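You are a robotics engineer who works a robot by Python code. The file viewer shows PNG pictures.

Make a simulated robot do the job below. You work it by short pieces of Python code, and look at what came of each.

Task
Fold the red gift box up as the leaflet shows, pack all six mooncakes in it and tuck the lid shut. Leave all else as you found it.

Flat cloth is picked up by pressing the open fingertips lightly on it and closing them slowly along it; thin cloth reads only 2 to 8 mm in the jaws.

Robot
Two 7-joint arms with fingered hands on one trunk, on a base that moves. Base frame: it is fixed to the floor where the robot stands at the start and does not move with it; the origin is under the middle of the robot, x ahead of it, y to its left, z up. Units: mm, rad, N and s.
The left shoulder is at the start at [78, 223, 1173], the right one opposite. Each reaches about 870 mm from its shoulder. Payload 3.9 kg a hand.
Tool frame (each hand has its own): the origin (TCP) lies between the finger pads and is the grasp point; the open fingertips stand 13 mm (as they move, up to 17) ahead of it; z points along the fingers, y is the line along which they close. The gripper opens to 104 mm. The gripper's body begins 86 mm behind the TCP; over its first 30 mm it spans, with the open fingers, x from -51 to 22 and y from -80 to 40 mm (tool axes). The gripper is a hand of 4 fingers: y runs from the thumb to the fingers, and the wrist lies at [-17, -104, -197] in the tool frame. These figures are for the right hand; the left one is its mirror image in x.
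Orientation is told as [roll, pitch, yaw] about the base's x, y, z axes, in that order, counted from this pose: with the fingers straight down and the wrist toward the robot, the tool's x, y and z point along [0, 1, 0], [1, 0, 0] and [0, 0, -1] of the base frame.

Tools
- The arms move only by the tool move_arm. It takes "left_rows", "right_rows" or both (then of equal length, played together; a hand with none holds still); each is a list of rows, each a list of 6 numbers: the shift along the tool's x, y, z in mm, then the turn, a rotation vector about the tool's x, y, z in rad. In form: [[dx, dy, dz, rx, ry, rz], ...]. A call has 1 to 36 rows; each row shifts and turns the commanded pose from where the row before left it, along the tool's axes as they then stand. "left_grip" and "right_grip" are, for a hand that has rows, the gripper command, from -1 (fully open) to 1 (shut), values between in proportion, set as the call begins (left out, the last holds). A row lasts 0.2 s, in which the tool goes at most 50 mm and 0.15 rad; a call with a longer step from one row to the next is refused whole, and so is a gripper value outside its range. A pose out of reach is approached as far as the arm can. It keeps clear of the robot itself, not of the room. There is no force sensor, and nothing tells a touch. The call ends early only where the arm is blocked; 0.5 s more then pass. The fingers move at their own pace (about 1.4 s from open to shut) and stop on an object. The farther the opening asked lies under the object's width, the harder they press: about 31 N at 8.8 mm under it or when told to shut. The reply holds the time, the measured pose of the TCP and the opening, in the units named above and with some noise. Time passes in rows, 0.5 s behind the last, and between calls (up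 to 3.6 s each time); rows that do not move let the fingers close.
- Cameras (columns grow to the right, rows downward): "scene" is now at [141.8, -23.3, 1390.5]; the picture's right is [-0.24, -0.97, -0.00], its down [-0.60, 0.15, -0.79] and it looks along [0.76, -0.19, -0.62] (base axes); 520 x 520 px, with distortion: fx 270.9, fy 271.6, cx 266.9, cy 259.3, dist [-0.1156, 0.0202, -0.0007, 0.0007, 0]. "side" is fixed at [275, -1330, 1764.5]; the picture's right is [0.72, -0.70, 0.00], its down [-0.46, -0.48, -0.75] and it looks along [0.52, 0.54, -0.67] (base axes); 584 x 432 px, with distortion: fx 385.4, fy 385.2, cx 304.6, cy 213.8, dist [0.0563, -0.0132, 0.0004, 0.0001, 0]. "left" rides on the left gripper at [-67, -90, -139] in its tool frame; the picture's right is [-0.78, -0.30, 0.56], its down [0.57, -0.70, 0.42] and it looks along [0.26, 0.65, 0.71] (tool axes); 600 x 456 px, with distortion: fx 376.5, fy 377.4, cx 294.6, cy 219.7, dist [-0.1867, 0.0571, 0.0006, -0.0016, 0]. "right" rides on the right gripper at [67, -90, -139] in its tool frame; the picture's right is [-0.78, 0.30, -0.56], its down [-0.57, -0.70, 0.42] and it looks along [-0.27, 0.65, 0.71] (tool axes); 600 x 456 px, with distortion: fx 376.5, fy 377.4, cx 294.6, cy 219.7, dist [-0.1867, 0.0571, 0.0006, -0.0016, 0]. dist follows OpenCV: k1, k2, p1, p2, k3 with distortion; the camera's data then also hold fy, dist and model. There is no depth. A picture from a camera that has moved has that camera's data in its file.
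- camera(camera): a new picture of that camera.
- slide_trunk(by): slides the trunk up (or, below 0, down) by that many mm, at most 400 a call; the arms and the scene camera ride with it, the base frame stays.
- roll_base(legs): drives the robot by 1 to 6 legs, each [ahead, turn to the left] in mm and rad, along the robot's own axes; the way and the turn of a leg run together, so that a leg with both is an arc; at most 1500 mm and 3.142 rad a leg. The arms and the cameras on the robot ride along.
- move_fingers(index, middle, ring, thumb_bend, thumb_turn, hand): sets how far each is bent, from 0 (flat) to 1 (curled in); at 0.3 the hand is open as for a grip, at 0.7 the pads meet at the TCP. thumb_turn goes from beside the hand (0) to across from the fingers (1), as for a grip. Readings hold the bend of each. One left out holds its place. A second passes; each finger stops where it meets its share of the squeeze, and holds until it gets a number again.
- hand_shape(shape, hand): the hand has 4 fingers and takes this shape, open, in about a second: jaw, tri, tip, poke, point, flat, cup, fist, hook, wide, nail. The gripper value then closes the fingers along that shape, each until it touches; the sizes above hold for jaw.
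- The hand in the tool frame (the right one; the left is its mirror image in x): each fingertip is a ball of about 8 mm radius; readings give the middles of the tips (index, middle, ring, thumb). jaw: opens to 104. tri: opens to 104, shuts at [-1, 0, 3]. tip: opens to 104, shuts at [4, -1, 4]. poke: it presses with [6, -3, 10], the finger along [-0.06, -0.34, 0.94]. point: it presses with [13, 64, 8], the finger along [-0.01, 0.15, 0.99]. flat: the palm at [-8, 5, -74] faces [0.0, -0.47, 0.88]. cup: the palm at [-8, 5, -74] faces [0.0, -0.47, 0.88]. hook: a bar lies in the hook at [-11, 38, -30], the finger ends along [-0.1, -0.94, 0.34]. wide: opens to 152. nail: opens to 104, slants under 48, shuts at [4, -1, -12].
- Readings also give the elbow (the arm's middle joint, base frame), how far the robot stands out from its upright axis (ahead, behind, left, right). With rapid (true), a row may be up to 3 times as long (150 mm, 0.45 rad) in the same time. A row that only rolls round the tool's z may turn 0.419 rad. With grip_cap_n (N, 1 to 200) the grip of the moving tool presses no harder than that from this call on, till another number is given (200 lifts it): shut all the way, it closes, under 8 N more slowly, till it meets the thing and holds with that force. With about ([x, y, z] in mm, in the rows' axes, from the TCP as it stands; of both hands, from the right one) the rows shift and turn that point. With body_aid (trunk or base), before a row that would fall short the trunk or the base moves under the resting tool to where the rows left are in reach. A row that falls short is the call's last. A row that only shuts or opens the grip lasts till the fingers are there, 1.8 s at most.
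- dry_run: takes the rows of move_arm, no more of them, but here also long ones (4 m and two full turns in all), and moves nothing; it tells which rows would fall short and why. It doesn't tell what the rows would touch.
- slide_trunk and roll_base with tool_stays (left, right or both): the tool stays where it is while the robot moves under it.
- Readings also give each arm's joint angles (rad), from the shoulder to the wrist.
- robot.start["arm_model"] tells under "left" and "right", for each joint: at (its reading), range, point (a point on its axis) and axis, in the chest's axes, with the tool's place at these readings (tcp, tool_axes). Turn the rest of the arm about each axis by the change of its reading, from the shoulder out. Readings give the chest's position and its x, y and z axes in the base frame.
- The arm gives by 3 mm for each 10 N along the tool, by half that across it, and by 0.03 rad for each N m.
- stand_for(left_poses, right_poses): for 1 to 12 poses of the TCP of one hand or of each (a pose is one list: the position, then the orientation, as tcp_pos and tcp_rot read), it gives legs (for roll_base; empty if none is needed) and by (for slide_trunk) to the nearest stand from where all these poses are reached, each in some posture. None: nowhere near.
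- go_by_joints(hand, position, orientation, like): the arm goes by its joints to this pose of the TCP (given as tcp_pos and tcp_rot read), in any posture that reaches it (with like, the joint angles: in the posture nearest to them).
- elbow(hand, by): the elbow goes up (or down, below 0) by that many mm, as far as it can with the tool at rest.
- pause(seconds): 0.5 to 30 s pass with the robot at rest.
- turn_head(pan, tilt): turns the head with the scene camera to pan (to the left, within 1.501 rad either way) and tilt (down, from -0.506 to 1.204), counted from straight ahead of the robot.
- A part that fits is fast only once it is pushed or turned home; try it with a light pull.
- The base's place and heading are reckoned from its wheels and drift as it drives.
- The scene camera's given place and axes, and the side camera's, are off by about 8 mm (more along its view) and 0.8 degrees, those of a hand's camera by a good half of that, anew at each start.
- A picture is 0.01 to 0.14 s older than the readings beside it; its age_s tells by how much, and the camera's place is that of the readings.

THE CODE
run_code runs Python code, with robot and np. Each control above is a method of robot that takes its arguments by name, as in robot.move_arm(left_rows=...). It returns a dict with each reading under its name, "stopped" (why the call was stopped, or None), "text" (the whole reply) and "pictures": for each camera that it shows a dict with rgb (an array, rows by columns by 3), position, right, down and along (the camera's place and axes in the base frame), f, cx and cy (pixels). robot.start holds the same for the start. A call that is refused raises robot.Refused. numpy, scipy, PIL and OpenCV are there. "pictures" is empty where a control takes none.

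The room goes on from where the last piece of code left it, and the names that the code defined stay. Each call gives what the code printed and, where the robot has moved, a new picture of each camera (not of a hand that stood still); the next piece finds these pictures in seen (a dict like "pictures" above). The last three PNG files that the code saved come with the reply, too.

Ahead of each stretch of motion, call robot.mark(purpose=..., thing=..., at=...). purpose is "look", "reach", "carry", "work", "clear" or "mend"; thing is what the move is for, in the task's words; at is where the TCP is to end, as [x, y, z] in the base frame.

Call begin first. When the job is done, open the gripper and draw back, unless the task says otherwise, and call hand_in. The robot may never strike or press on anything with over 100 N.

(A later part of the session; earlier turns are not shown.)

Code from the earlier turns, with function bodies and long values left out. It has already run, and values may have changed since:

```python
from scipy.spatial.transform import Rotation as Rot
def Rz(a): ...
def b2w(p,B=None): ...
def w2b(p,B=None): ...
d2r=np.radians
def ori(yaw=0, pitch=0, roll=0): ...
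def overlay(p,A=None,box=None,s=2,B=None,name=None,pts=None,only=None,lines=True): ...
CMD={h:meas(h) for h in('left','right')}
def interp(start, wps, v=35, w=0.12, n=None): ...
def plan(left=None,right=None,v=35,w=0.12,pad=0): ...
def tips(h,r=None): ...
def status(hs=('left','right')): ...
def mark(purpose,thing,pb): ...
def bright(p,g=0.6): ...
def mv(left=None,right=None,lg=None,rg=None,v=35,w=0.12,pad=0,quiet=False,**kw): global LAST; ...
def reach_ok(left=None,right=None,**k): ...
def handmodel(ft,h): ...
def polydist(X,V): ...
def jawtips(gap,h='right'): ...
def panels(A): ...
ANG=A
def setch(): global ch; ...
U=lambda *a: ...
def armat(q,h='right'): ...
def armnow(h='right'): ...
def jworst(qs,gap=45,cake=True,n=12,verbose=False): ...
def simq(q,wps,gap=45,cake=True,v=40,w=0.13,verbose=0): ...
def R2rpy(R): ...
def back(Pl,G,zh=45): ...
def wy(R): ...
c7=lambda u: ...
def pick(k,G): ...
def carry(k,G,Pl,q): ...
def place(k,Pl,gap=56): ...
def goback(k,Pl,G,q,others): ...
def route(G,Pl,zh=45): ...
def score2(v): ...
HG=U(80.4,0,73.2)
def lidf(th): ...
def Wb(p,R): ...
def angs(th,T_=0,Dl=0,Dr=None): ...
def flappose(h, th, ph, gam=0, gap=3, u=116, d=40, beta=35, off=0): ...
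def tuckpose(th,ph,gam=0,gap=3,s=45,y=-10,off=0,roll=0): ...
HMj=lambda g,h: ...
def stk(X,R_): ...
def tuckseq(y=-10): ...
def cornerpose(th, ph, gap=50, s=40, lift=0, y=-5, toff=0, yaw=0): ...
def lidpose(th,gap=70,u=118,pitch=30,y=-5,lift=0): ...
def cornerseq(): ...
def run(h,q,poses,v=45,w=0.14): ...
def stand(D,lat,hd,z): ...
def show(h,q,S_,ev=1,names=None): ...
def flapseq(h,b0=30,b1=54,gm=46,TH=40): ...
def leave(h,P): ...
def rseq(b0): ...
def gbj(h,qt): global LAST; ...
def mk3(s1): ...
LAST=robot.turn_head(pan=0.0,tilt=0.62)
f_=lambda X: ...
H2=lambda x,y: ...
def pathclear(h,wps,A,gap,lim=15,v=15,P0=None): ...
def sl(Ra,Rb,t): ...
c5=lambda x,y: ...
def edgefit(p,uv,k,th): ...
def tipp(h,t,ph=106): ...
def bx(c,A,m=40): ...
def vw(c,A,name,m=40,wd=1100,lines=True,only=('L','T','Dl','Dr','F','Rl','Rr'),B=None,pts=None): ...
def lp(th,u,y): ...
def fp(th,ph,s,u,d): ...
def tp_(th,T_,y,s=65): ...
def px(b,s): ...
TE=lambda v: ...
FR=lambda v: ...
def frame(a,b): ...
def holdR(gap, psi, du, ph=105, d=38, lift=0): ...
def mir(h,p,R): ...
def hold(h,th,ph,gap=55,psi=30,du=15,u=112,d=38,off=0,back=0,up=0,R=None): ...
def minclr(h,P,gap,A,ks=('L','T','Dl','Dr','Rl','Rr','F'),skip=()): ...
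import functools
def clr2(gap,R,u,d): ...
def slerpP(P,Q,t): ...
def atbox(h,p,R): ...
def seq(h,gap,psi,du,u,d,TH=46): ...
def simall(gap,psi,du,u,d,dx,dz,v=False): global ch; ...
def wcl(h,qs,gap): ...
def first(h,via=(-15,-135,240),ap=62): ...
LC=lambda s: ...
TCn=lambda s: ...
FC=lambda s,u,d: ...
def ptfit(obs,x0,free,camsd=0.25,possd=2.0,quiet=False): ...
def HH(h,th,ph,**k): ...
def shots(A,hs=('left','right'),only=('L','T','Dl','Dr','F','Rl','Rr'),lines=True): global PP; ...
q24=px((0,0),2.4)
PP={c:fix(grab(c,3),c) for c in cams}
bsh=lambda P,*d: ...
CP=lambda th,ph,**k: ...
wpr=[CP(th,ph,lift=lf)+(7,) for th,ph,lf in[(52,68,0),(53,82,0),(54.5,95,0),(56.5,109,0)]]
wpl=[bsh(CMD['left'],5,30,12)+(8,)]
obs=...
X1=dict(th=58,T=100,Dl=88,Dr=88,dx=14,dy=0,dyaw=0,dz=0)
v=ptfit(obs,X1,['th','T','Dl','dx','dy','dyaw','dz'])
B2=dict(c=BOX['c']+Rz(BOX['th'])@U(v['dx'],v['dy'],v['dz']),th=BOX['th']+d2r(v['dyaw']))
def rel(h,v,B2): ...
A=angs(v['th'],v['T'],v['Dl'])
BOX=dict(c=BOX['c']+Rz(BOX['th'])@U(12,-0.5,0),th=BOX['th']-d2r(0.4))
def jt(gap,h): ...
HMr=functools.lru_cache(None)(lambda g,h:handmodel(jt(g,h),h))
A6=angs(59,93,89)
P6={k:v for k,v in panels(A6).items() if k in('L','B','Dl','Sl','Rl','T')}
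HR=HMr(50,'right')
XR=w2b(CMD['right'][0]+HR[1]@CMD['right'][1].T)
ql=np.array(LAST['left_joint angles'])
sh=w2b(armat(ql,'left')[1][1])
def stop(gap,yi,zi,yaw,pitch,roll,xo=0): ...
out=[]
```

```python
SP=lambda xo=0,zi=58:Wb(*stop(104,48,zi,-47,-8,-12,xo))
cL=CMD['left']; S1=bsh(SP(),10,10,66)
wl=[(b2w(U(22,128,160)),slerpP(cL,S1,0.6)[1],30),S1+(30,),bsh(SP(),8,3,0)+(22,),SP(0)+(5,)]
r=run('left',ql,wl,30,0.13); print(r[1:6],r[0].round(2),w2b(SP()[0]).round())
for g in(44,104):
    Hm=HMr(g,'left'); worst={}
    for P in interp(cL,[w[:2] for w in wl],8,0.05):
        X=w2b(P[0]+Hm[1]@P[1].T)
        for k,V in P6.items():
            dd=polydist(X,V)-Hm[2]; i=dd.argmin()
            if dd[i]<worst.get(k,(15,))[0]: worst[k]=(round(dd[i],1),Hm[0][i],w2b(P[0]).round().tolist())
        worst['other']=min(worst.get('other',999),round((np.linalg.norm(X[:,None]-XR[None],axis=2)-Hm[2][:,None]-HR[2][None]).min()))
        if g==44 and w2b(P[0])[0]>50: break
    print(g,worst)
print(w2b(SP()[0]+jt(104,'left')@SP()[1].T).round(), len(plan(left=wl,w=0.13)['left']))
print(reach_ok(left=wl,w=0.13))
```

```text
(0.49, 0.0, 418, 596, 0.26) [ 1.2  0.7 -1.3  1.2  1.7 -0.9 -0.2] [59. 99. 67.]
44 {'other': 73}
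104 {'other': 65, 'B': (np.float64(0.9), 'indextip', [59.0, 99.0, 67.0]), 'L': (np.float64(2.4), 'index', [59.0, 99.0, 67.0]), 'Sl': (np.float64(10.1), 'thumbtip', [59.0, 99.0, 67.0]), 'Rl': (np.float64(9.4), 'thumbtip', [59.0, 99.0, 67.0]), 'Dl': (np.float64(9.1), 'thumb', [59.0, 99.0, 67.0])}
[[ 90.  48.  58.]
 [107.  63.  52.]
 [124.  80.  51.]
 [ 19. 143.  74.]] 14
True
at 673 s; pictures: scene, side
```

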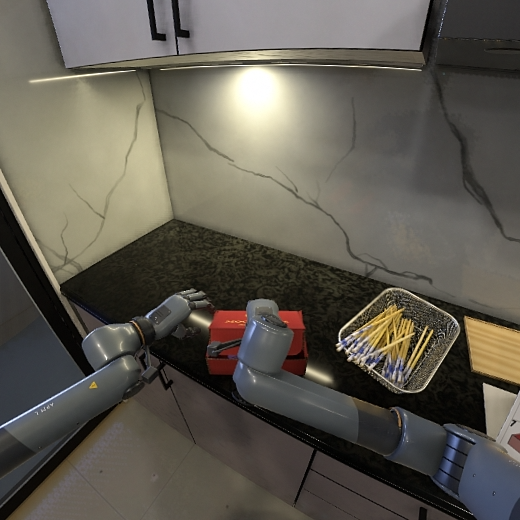

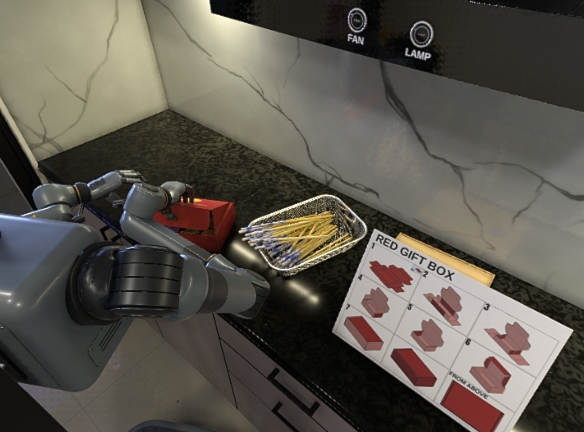

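```python
mark('reach','back wall of the gift box (to steady it)',w2b(SP()[0]))
mv(left=wl,lg=-1,w=0.13)
shots(A6,only=('L','T','Dl','F','Rl','B','Sl')); armnow('left'); status(['right'])
```

```text
left tcp [ 62.8 100.3  64.8] err [ 3.4  1.2 -1.8] [ 0.4 -0.4 -1. ] gap 102.6 tips [[91.5, 49.8, 55.8], [109.4, 63.4, 50.6], [126.8, 80.2, 48.9], [22.9, 144.3, 71.8]] elbow [-258.  328.  364.]
left [ 655.2 -309.   926.8] [1.15, 0.72, -1.25, 1.16, 1.71, -0.89, -0.23] elbow [261.6, -297.1, 1225.8] gap 102.6 {'box': -16, 'leaf': 660, 'basket': 251, 'counter': 42, 'backwall': 398, 'hood': 558, 'sticks': 276}
right tcp [-48.4   0.1 134.5] err [-0.1 -0.1  0.1] [ 0.1 -0.4  0.4] gap 50.0 tips [[-17.3, 10.1, 139.0], [-15.8, -10.8, 139.5], [-16.1, -31.6, 143.4], [-80.7, -0.2, 121.7]] elbow [-362. -313.  199.]
at 676 s; pictures: scene, left, side, a.png, b.png, c.png
```

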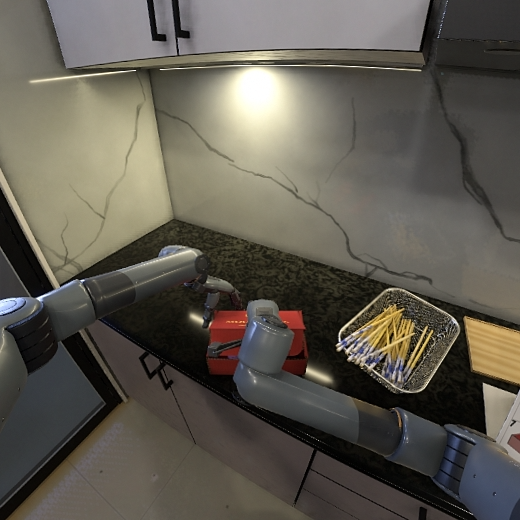

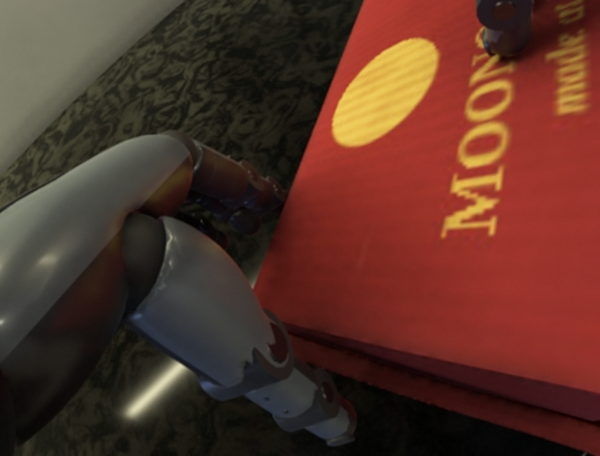

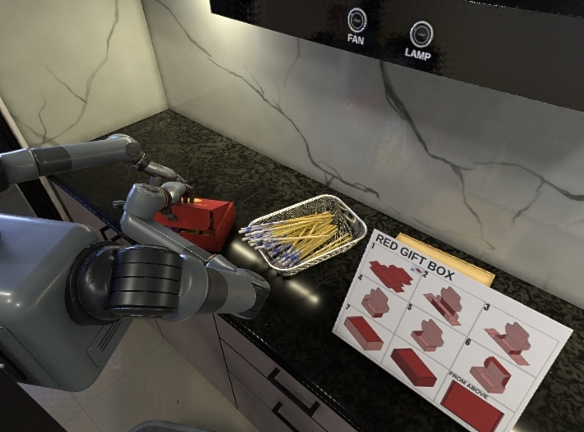

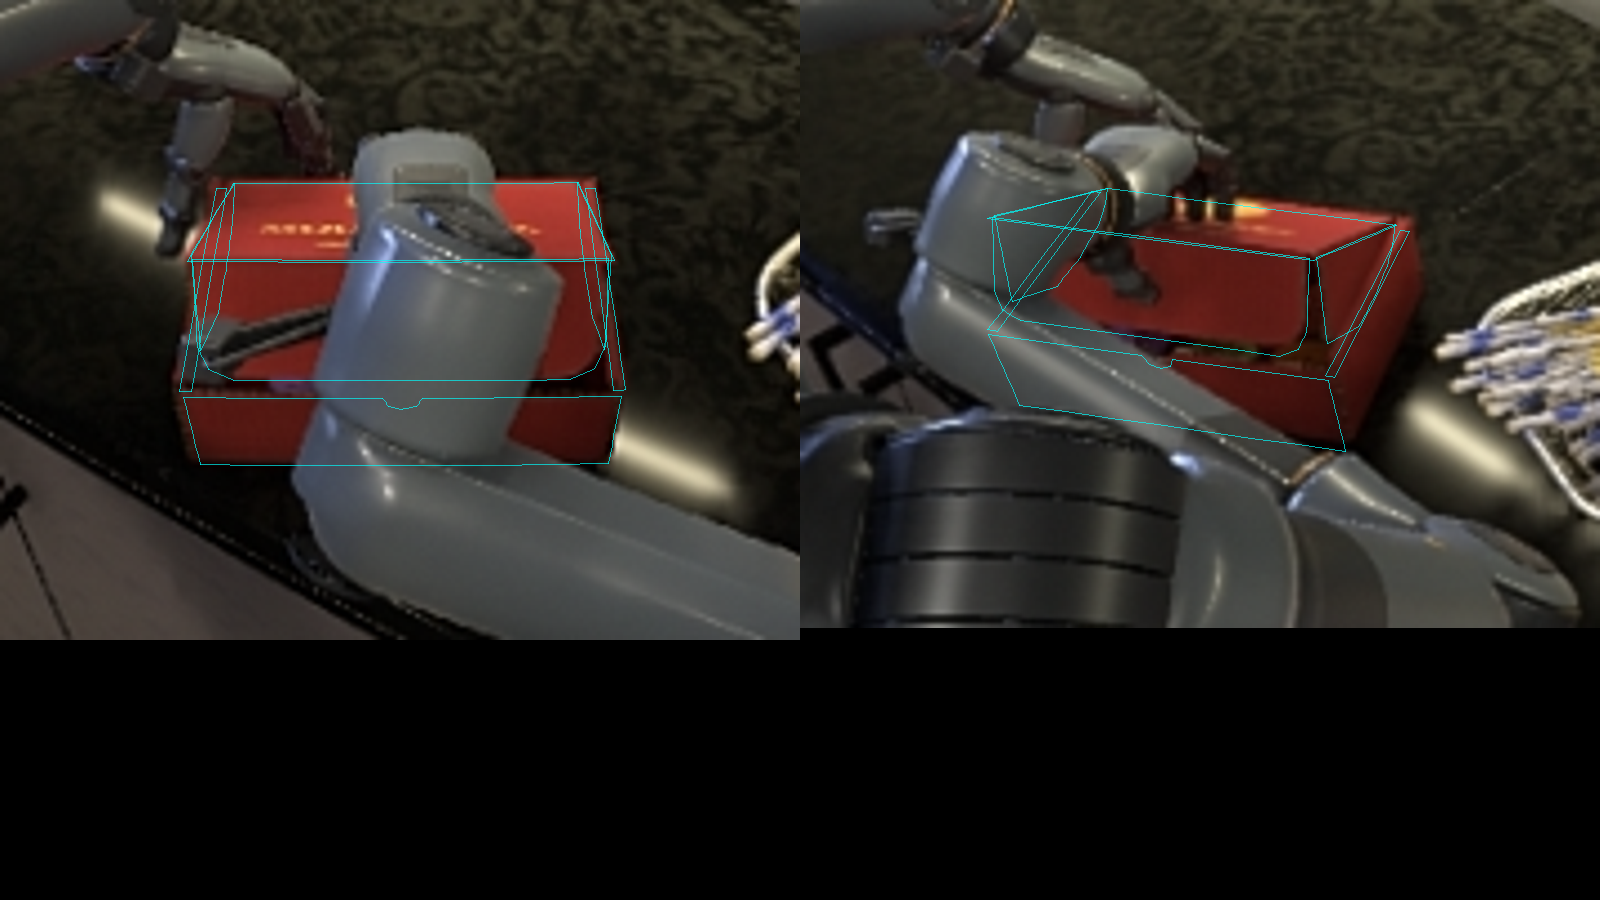

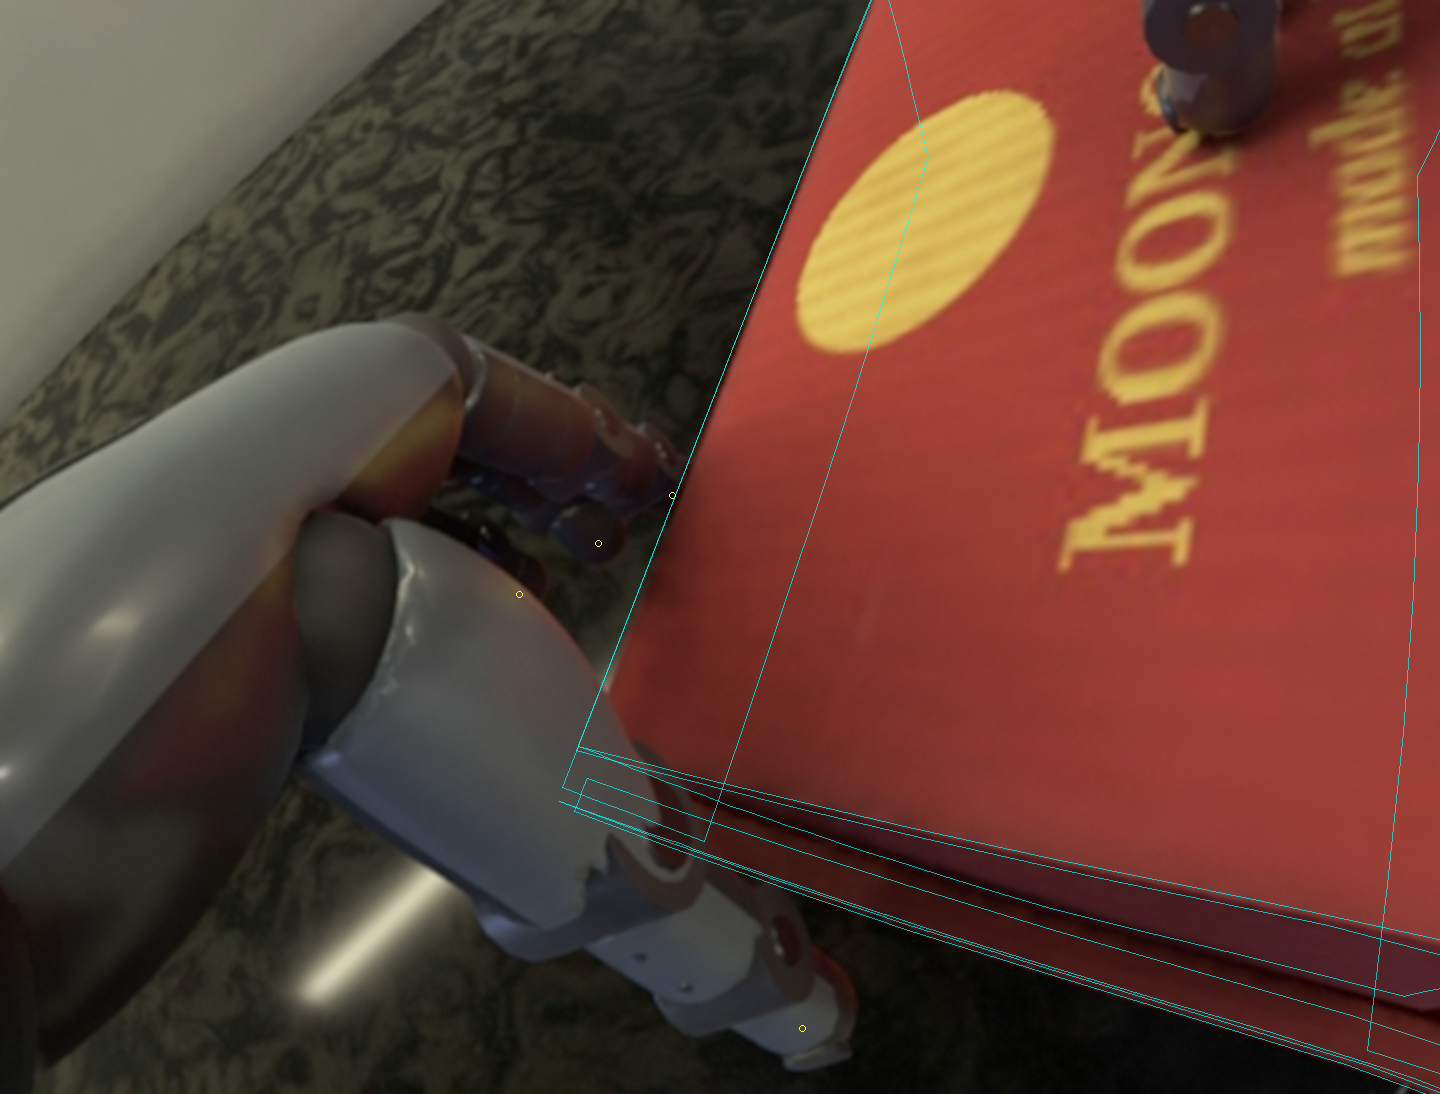

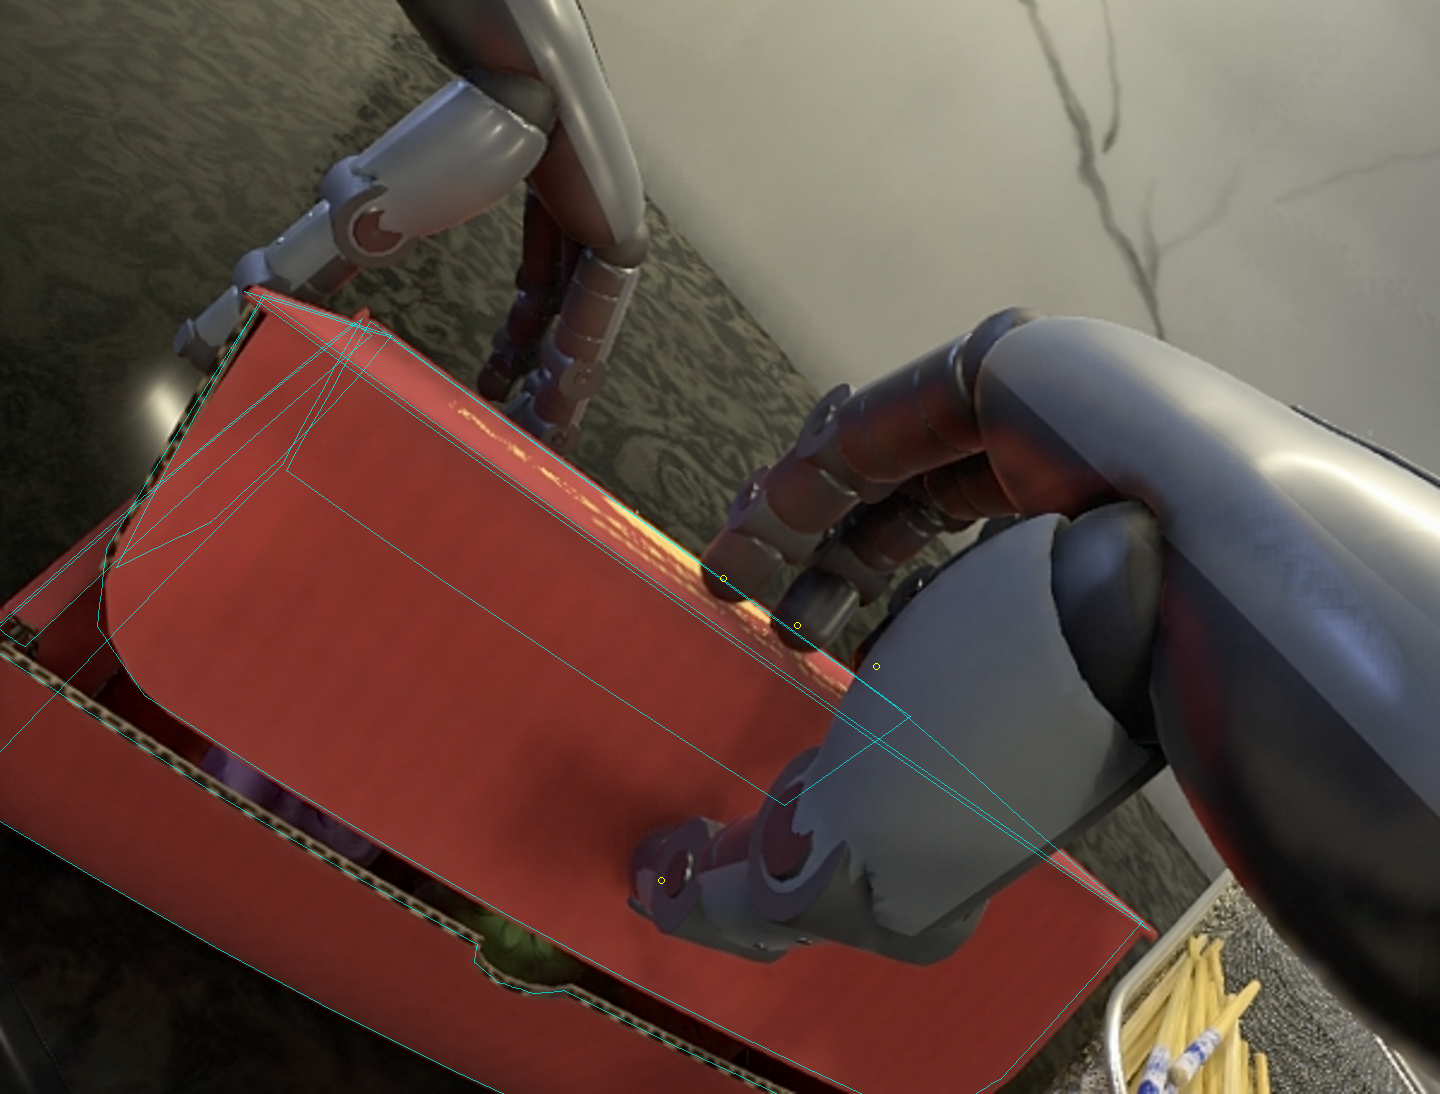

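```python
wpr=[CP(59.5,101,lift=0)+(5,),CP(61,110,lift=0)+(5,)]
wpl=[bsh(CMD['left'],-1.5,0,0)]
print([w2b(w[0]).round(1) for w in wpr])
mark('work','tuck flap of the lid',w2b(wpr[-1][0]))
mv(left=wpl,right=wpr,w=0.06)
shots(angs(61,108,89),only=('L','T','Dl','F','Rl','B','Sl')); print(LAST['right_fingertips'],LAST['left_fingertips'])
```

```text
[array([-44.4,   0. , 131.1]), array([-40.1,   0. , 124.7])]
left tcp [60.7 98.9 66.1] err [ 2.7 -0.2 -0.5] [ 0.3 -0.3 -0.9] gap 103.3 tips [[89.7, 48.5, 57.6], [107.2, 62.0, 51.9], [124.6, 78.9, 50.2], [20.4, 143.7, 72.7]] elbow [-261.  330.  366.]
right tcp [-40.1  -0.8 126.3] err [-0.  -0.8  1.6] [-0.1 -0.2  0.2] gap 50.4 tips [[-9.3, 8.9, 133.0], [-8.0, -11.9, 133.6], [-8.8, -32.7, 137.6], [-72.1, 0.1, 111.4]] elbow [-367. -316.  198.]
[[9.6, 31.3, 4.4], [-11.3, 32.6, 4.3], [-32.1, 33.1, 0.4], [1.1, -35.2, 2.8]] [[-11.9, 57.5, 3.2], [10.8, 60.0, 4.1], [34.9, 59.4, 1.0], [0.6, -60.6, 1.5]]
at 678 s; pictures: scene, right, side, a.png, b.png, c.png
```

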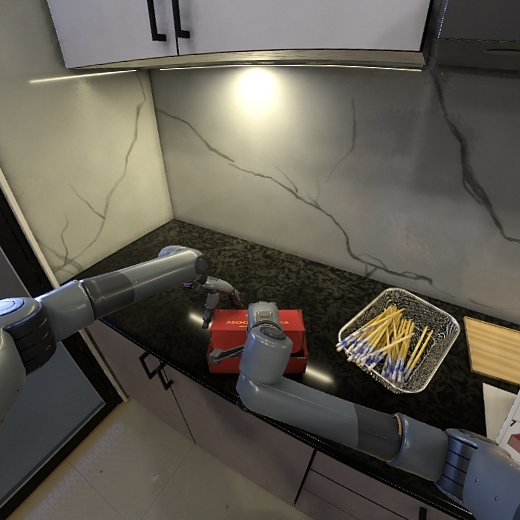

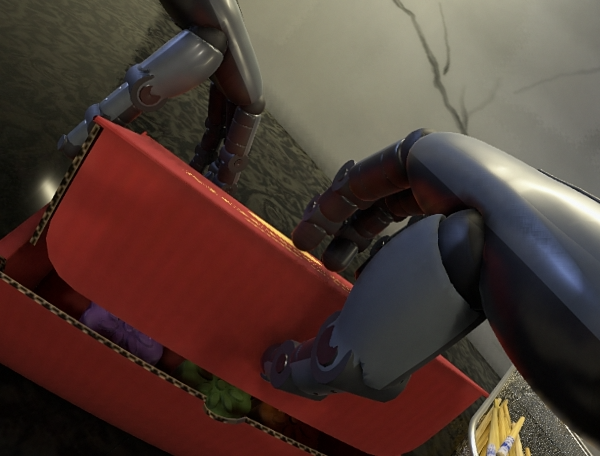

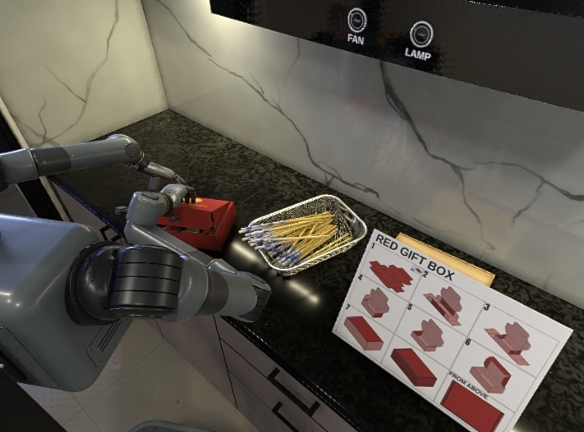

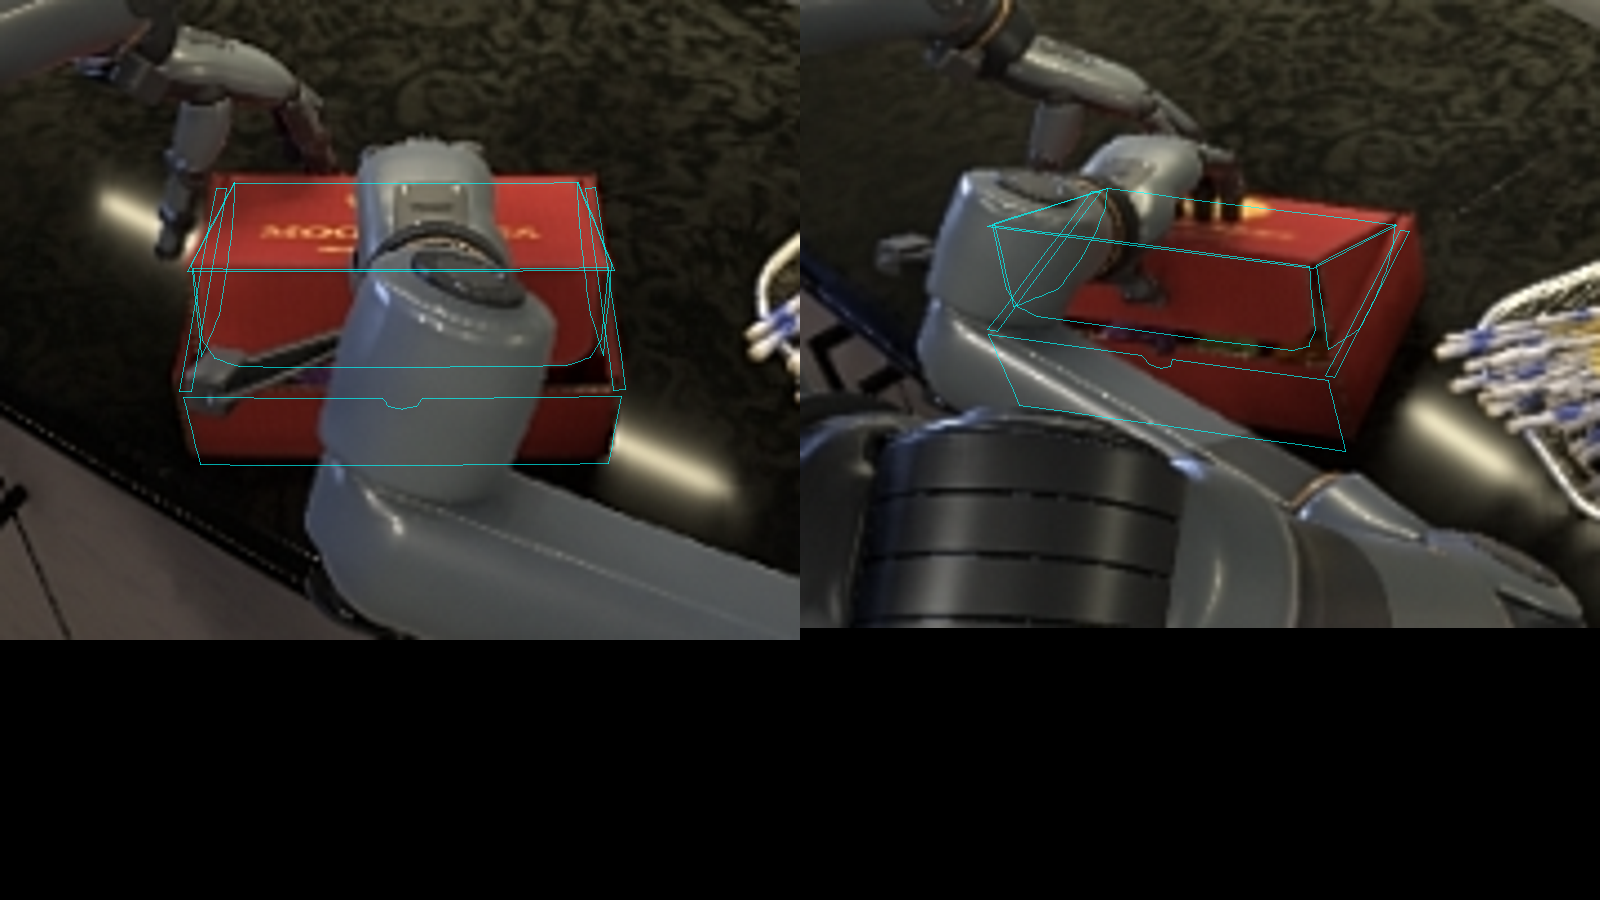

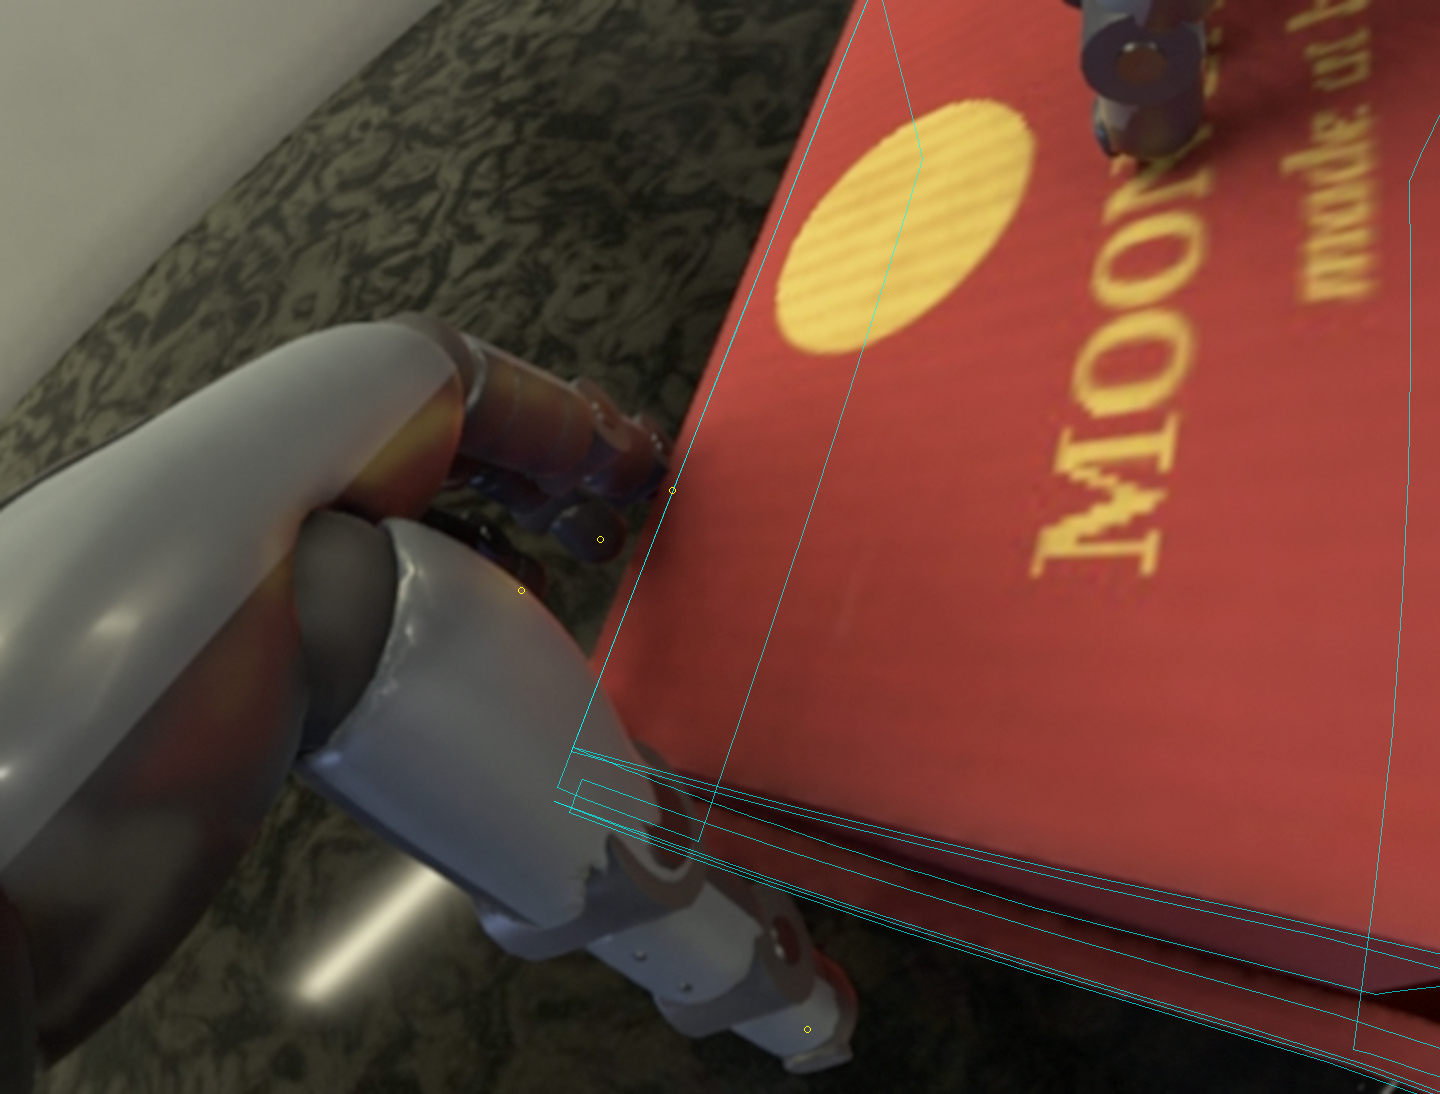

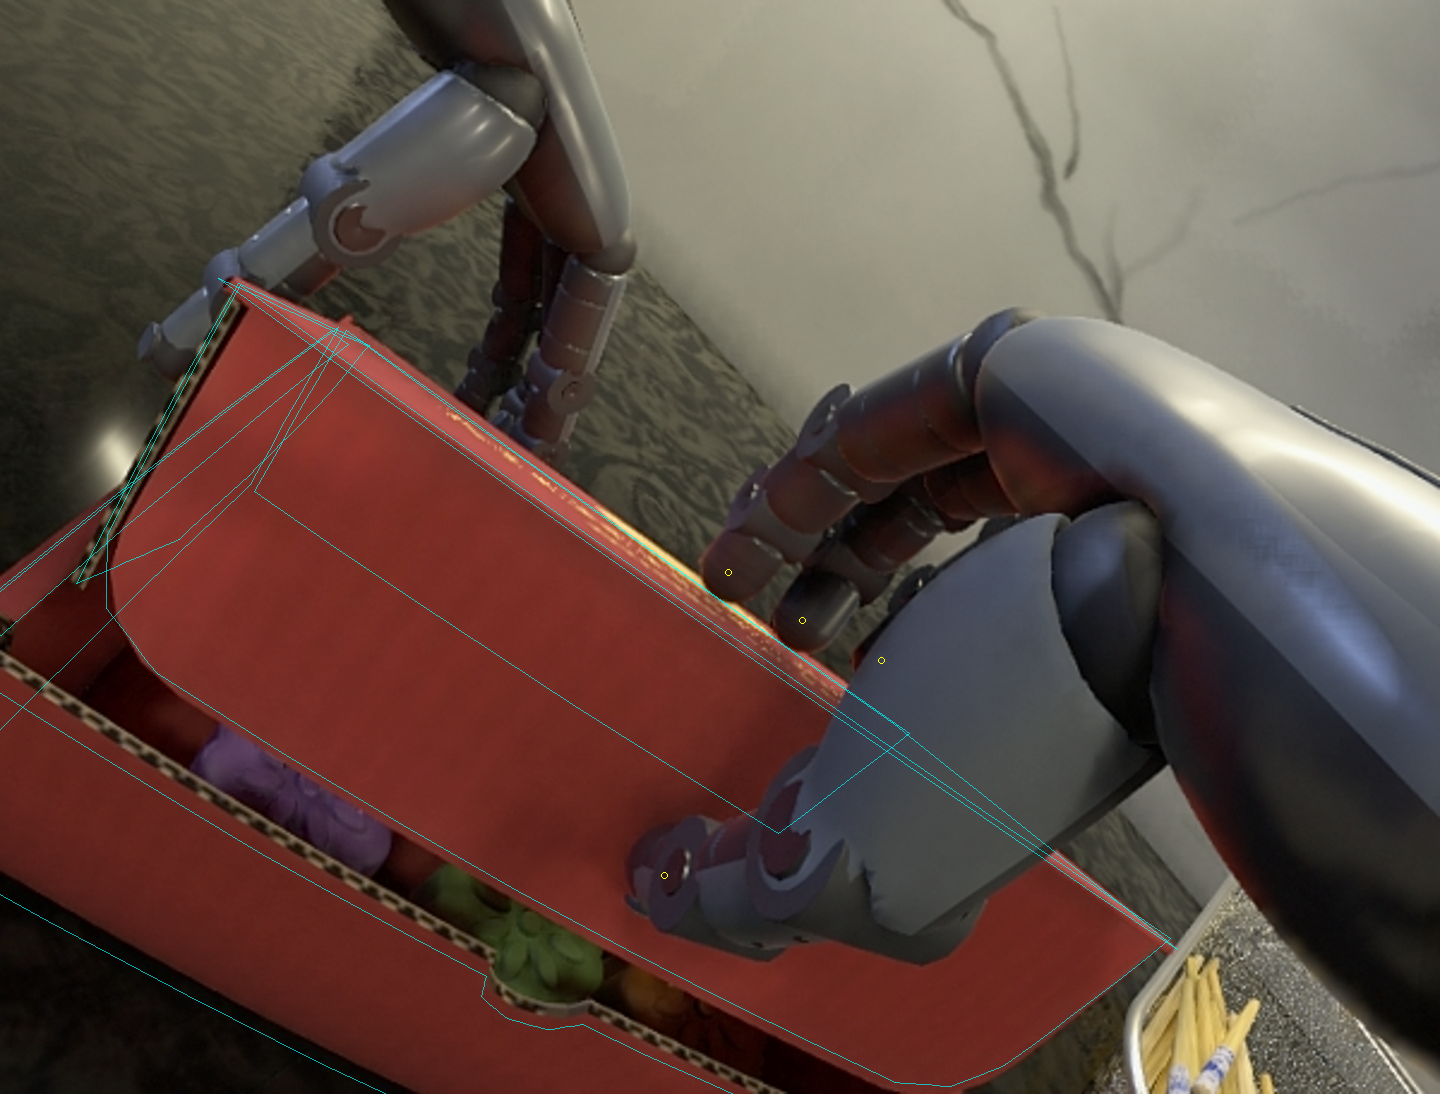

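```python
TE=lambda v:(tp_(v['th'],v['T'],-85,v.get('S',63)),tp_(v['th'],v['T'],85,v.get('S',63)))
HL=lambda v:(HG+U(1,-100,1),HG+U(1,100,1))
obs=[('right',q24(230,283),LC(1)),('right',q24(1173,945),LC(-1)),('right',q24(80,587),FC(1,123.5,63.5)),('right',q24(250,742),TE),('right',q24(560,920),TE),('right',q24(850,1068),TE),('right',q24(100,722),FR),('right',q24(400,910),FR),('right',q24(700,1055),FR),('right',q24(535,1008),lambda v:U(-80.3,0,60.7)),
('left',q24(835,50),HL),('left',q24(625,585),HL)]
for S_ in(62,65):
    X1=dict(th=61,T=103,Dl=89,Dr=88,dx=3,dy=0,dyaw=0,dz=0,S=S_)
    v=ptfit(obs,X1,['th','T','dx','dy','dyaw'])
    B2=dict(c=BOX['c']+Rz(BOX['th'])@U(v['dx'],v['dy'],v['dz']),th=BOX['th']+d2r(v['dyaw']))
    print('tuck tip',tp_(v['th'],v['T'],0,S_),[tp_(t,v['T'],0,S_).round(1) for t in(64,66,68)]); rel('right',v,B2)
overlay(bright(PP['side'],0.6),A,(140,180,250,262),12,None,'a.png',None,None,False)
```

```text
{'th': (62.7, 0.2), 'T': (98.5, 0.6), 'dx': (2.7, 1.6), 'dy': (-2.2, 2.2), 'dyaw': (0.6, 0.3)}
 cam {'left': (array([ 0. ,  0.1, -0.1]), array([0.6, 0. , 0.4])), 'right': (array([0.2, 0.4, 0.1]), array([-0.6, -0. , -4.2]))} 
 res [-0.1  1.1  2.   0.9  1.7 -0.7  0.6  0.4 -1.3  2.5 -1.9 -0.2 -2.9 -1.6 -0.3  0.1]
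tuck tip [-76.9   0.   85.3] [array([-77.2,   0. ,  81.8]), array([-77.4,   0. ,  76.3]), array([-77.4,   0. ,  70.8])]
fingers u,over [(109.4, 10.9), (108.8, 11.9), (111.5, 14.9)] thumb s,off 36.6 6.5 [-74.9   3.2 111.4]
{'th': (62.7, 0.2), 'T': (102.1, 0.5), 'dx': (2.7, 1.6), 'dy': (-2.2, 2.2), 'dyaw': (0.6, 0.3)}
 cam {'left': (array([ 0. ,  0.1, -0.1]), array([0.6, 0. , 0.4])), 'right': (array([0.2, 0.4, 0.1]), array([-0.6, -0. , -4.2]))} 
 res [-0.1  1.1  2.   0.9  1.7 -0.7  0.6  0.4 -1.3  2.5 -1.9 -0.2 -2.9 -1.6 -0.3  0.1]
tuck tip [-74.    0.   81.3] [array([-74.1,   0. ,  77.8]), array([-74.2,   0. ,  72.4]), array([-74.1,   0. ,  67. ])]
fingers u,over [(109.4, 10.9), (108.8, 11.9), (111.5, 14.9)] thumb s,off 36.1 8.8 [-74.9   3.2 111.4]
at 678 s; pictures: a.png
```

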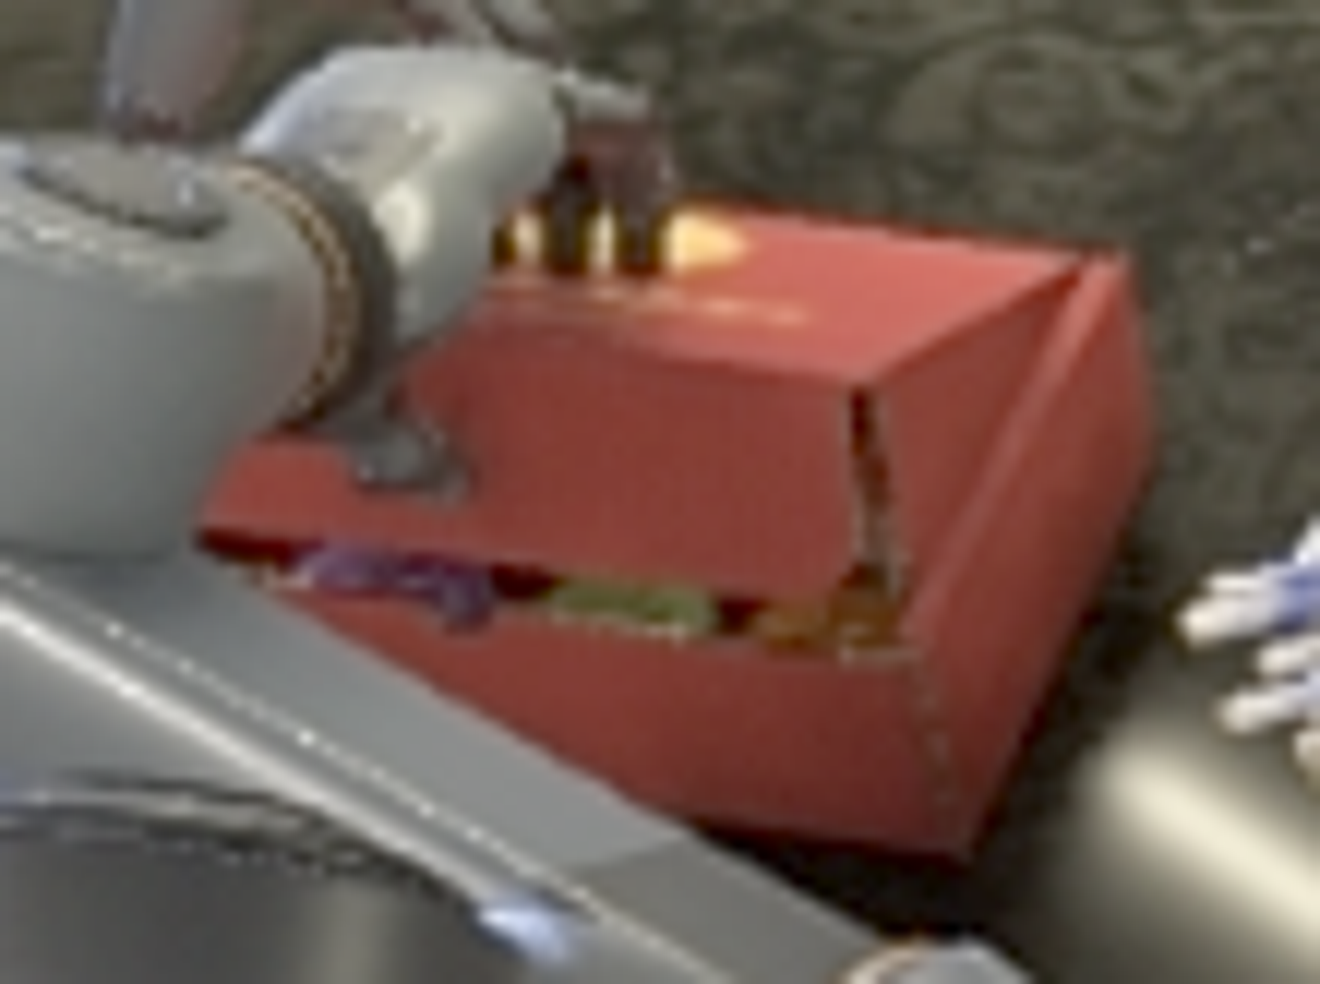

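```python
BOX=dict(c=BOX['c']+Rz(BOX['th'])@U(3,-0.8,0),th=BOX['th']+d2r(0.3))
def hrot(P,deg,dx=0,dz=0):
    M=Rot.from_rotvec([0,-d2r(deg),0]).as_matrix(); Mw=Rz(BOX['th'])@M@Rz(BOX['th']).T; c=b2w(HG)
    return (c+Mw@(P[0]-c)+Rz(BOX['th'])@U(dx,0,dz),Mw@P[1])
Pk=CMD['right']
wpr=[hrot(Pk,1,2)+(4,),hrot(Pk,4,2.5)+(5,),hrot(Pk,8,2.5)+(5,)]
mark('work','tuck flap of the lid',w2b(wpr[-1][0]))
mv(right=wpr,w=0.05)
shots(angs(70,104,89),only=('L','T','Dl','F','Rl','B','Sl')); print(LAST['right_fingertips'],LAST['left_fingertips'])
```

```text
right tcp [-46.4  -0.4 106.9] err [ 0.1 -1.4 -0.2] [-0.2 -0.3  0.1] gap 49.5 tips [[-16.8, 9.2, 117.8], [-15.7, -11.7, 118.6], [-17.2, -32.5, 122.4], [-73.8, -0.0, 88.4]] elbow [-388. -321.  192.]
[[9.6, 31.3, 4.4], [-11.3, 32.6, 4.3], [-32.1, 33.1, 0.4], [0.4, -32.8, 3.3]] [[-12.6, 58.5, 2.3], [10.8, 60.0, 4.1], [34.9, 59.4, 1.0], [0.6, -60.6, 1.5]]
at 679 s; pictures: scene, right, left, side, a.png, b.png, c.png
```

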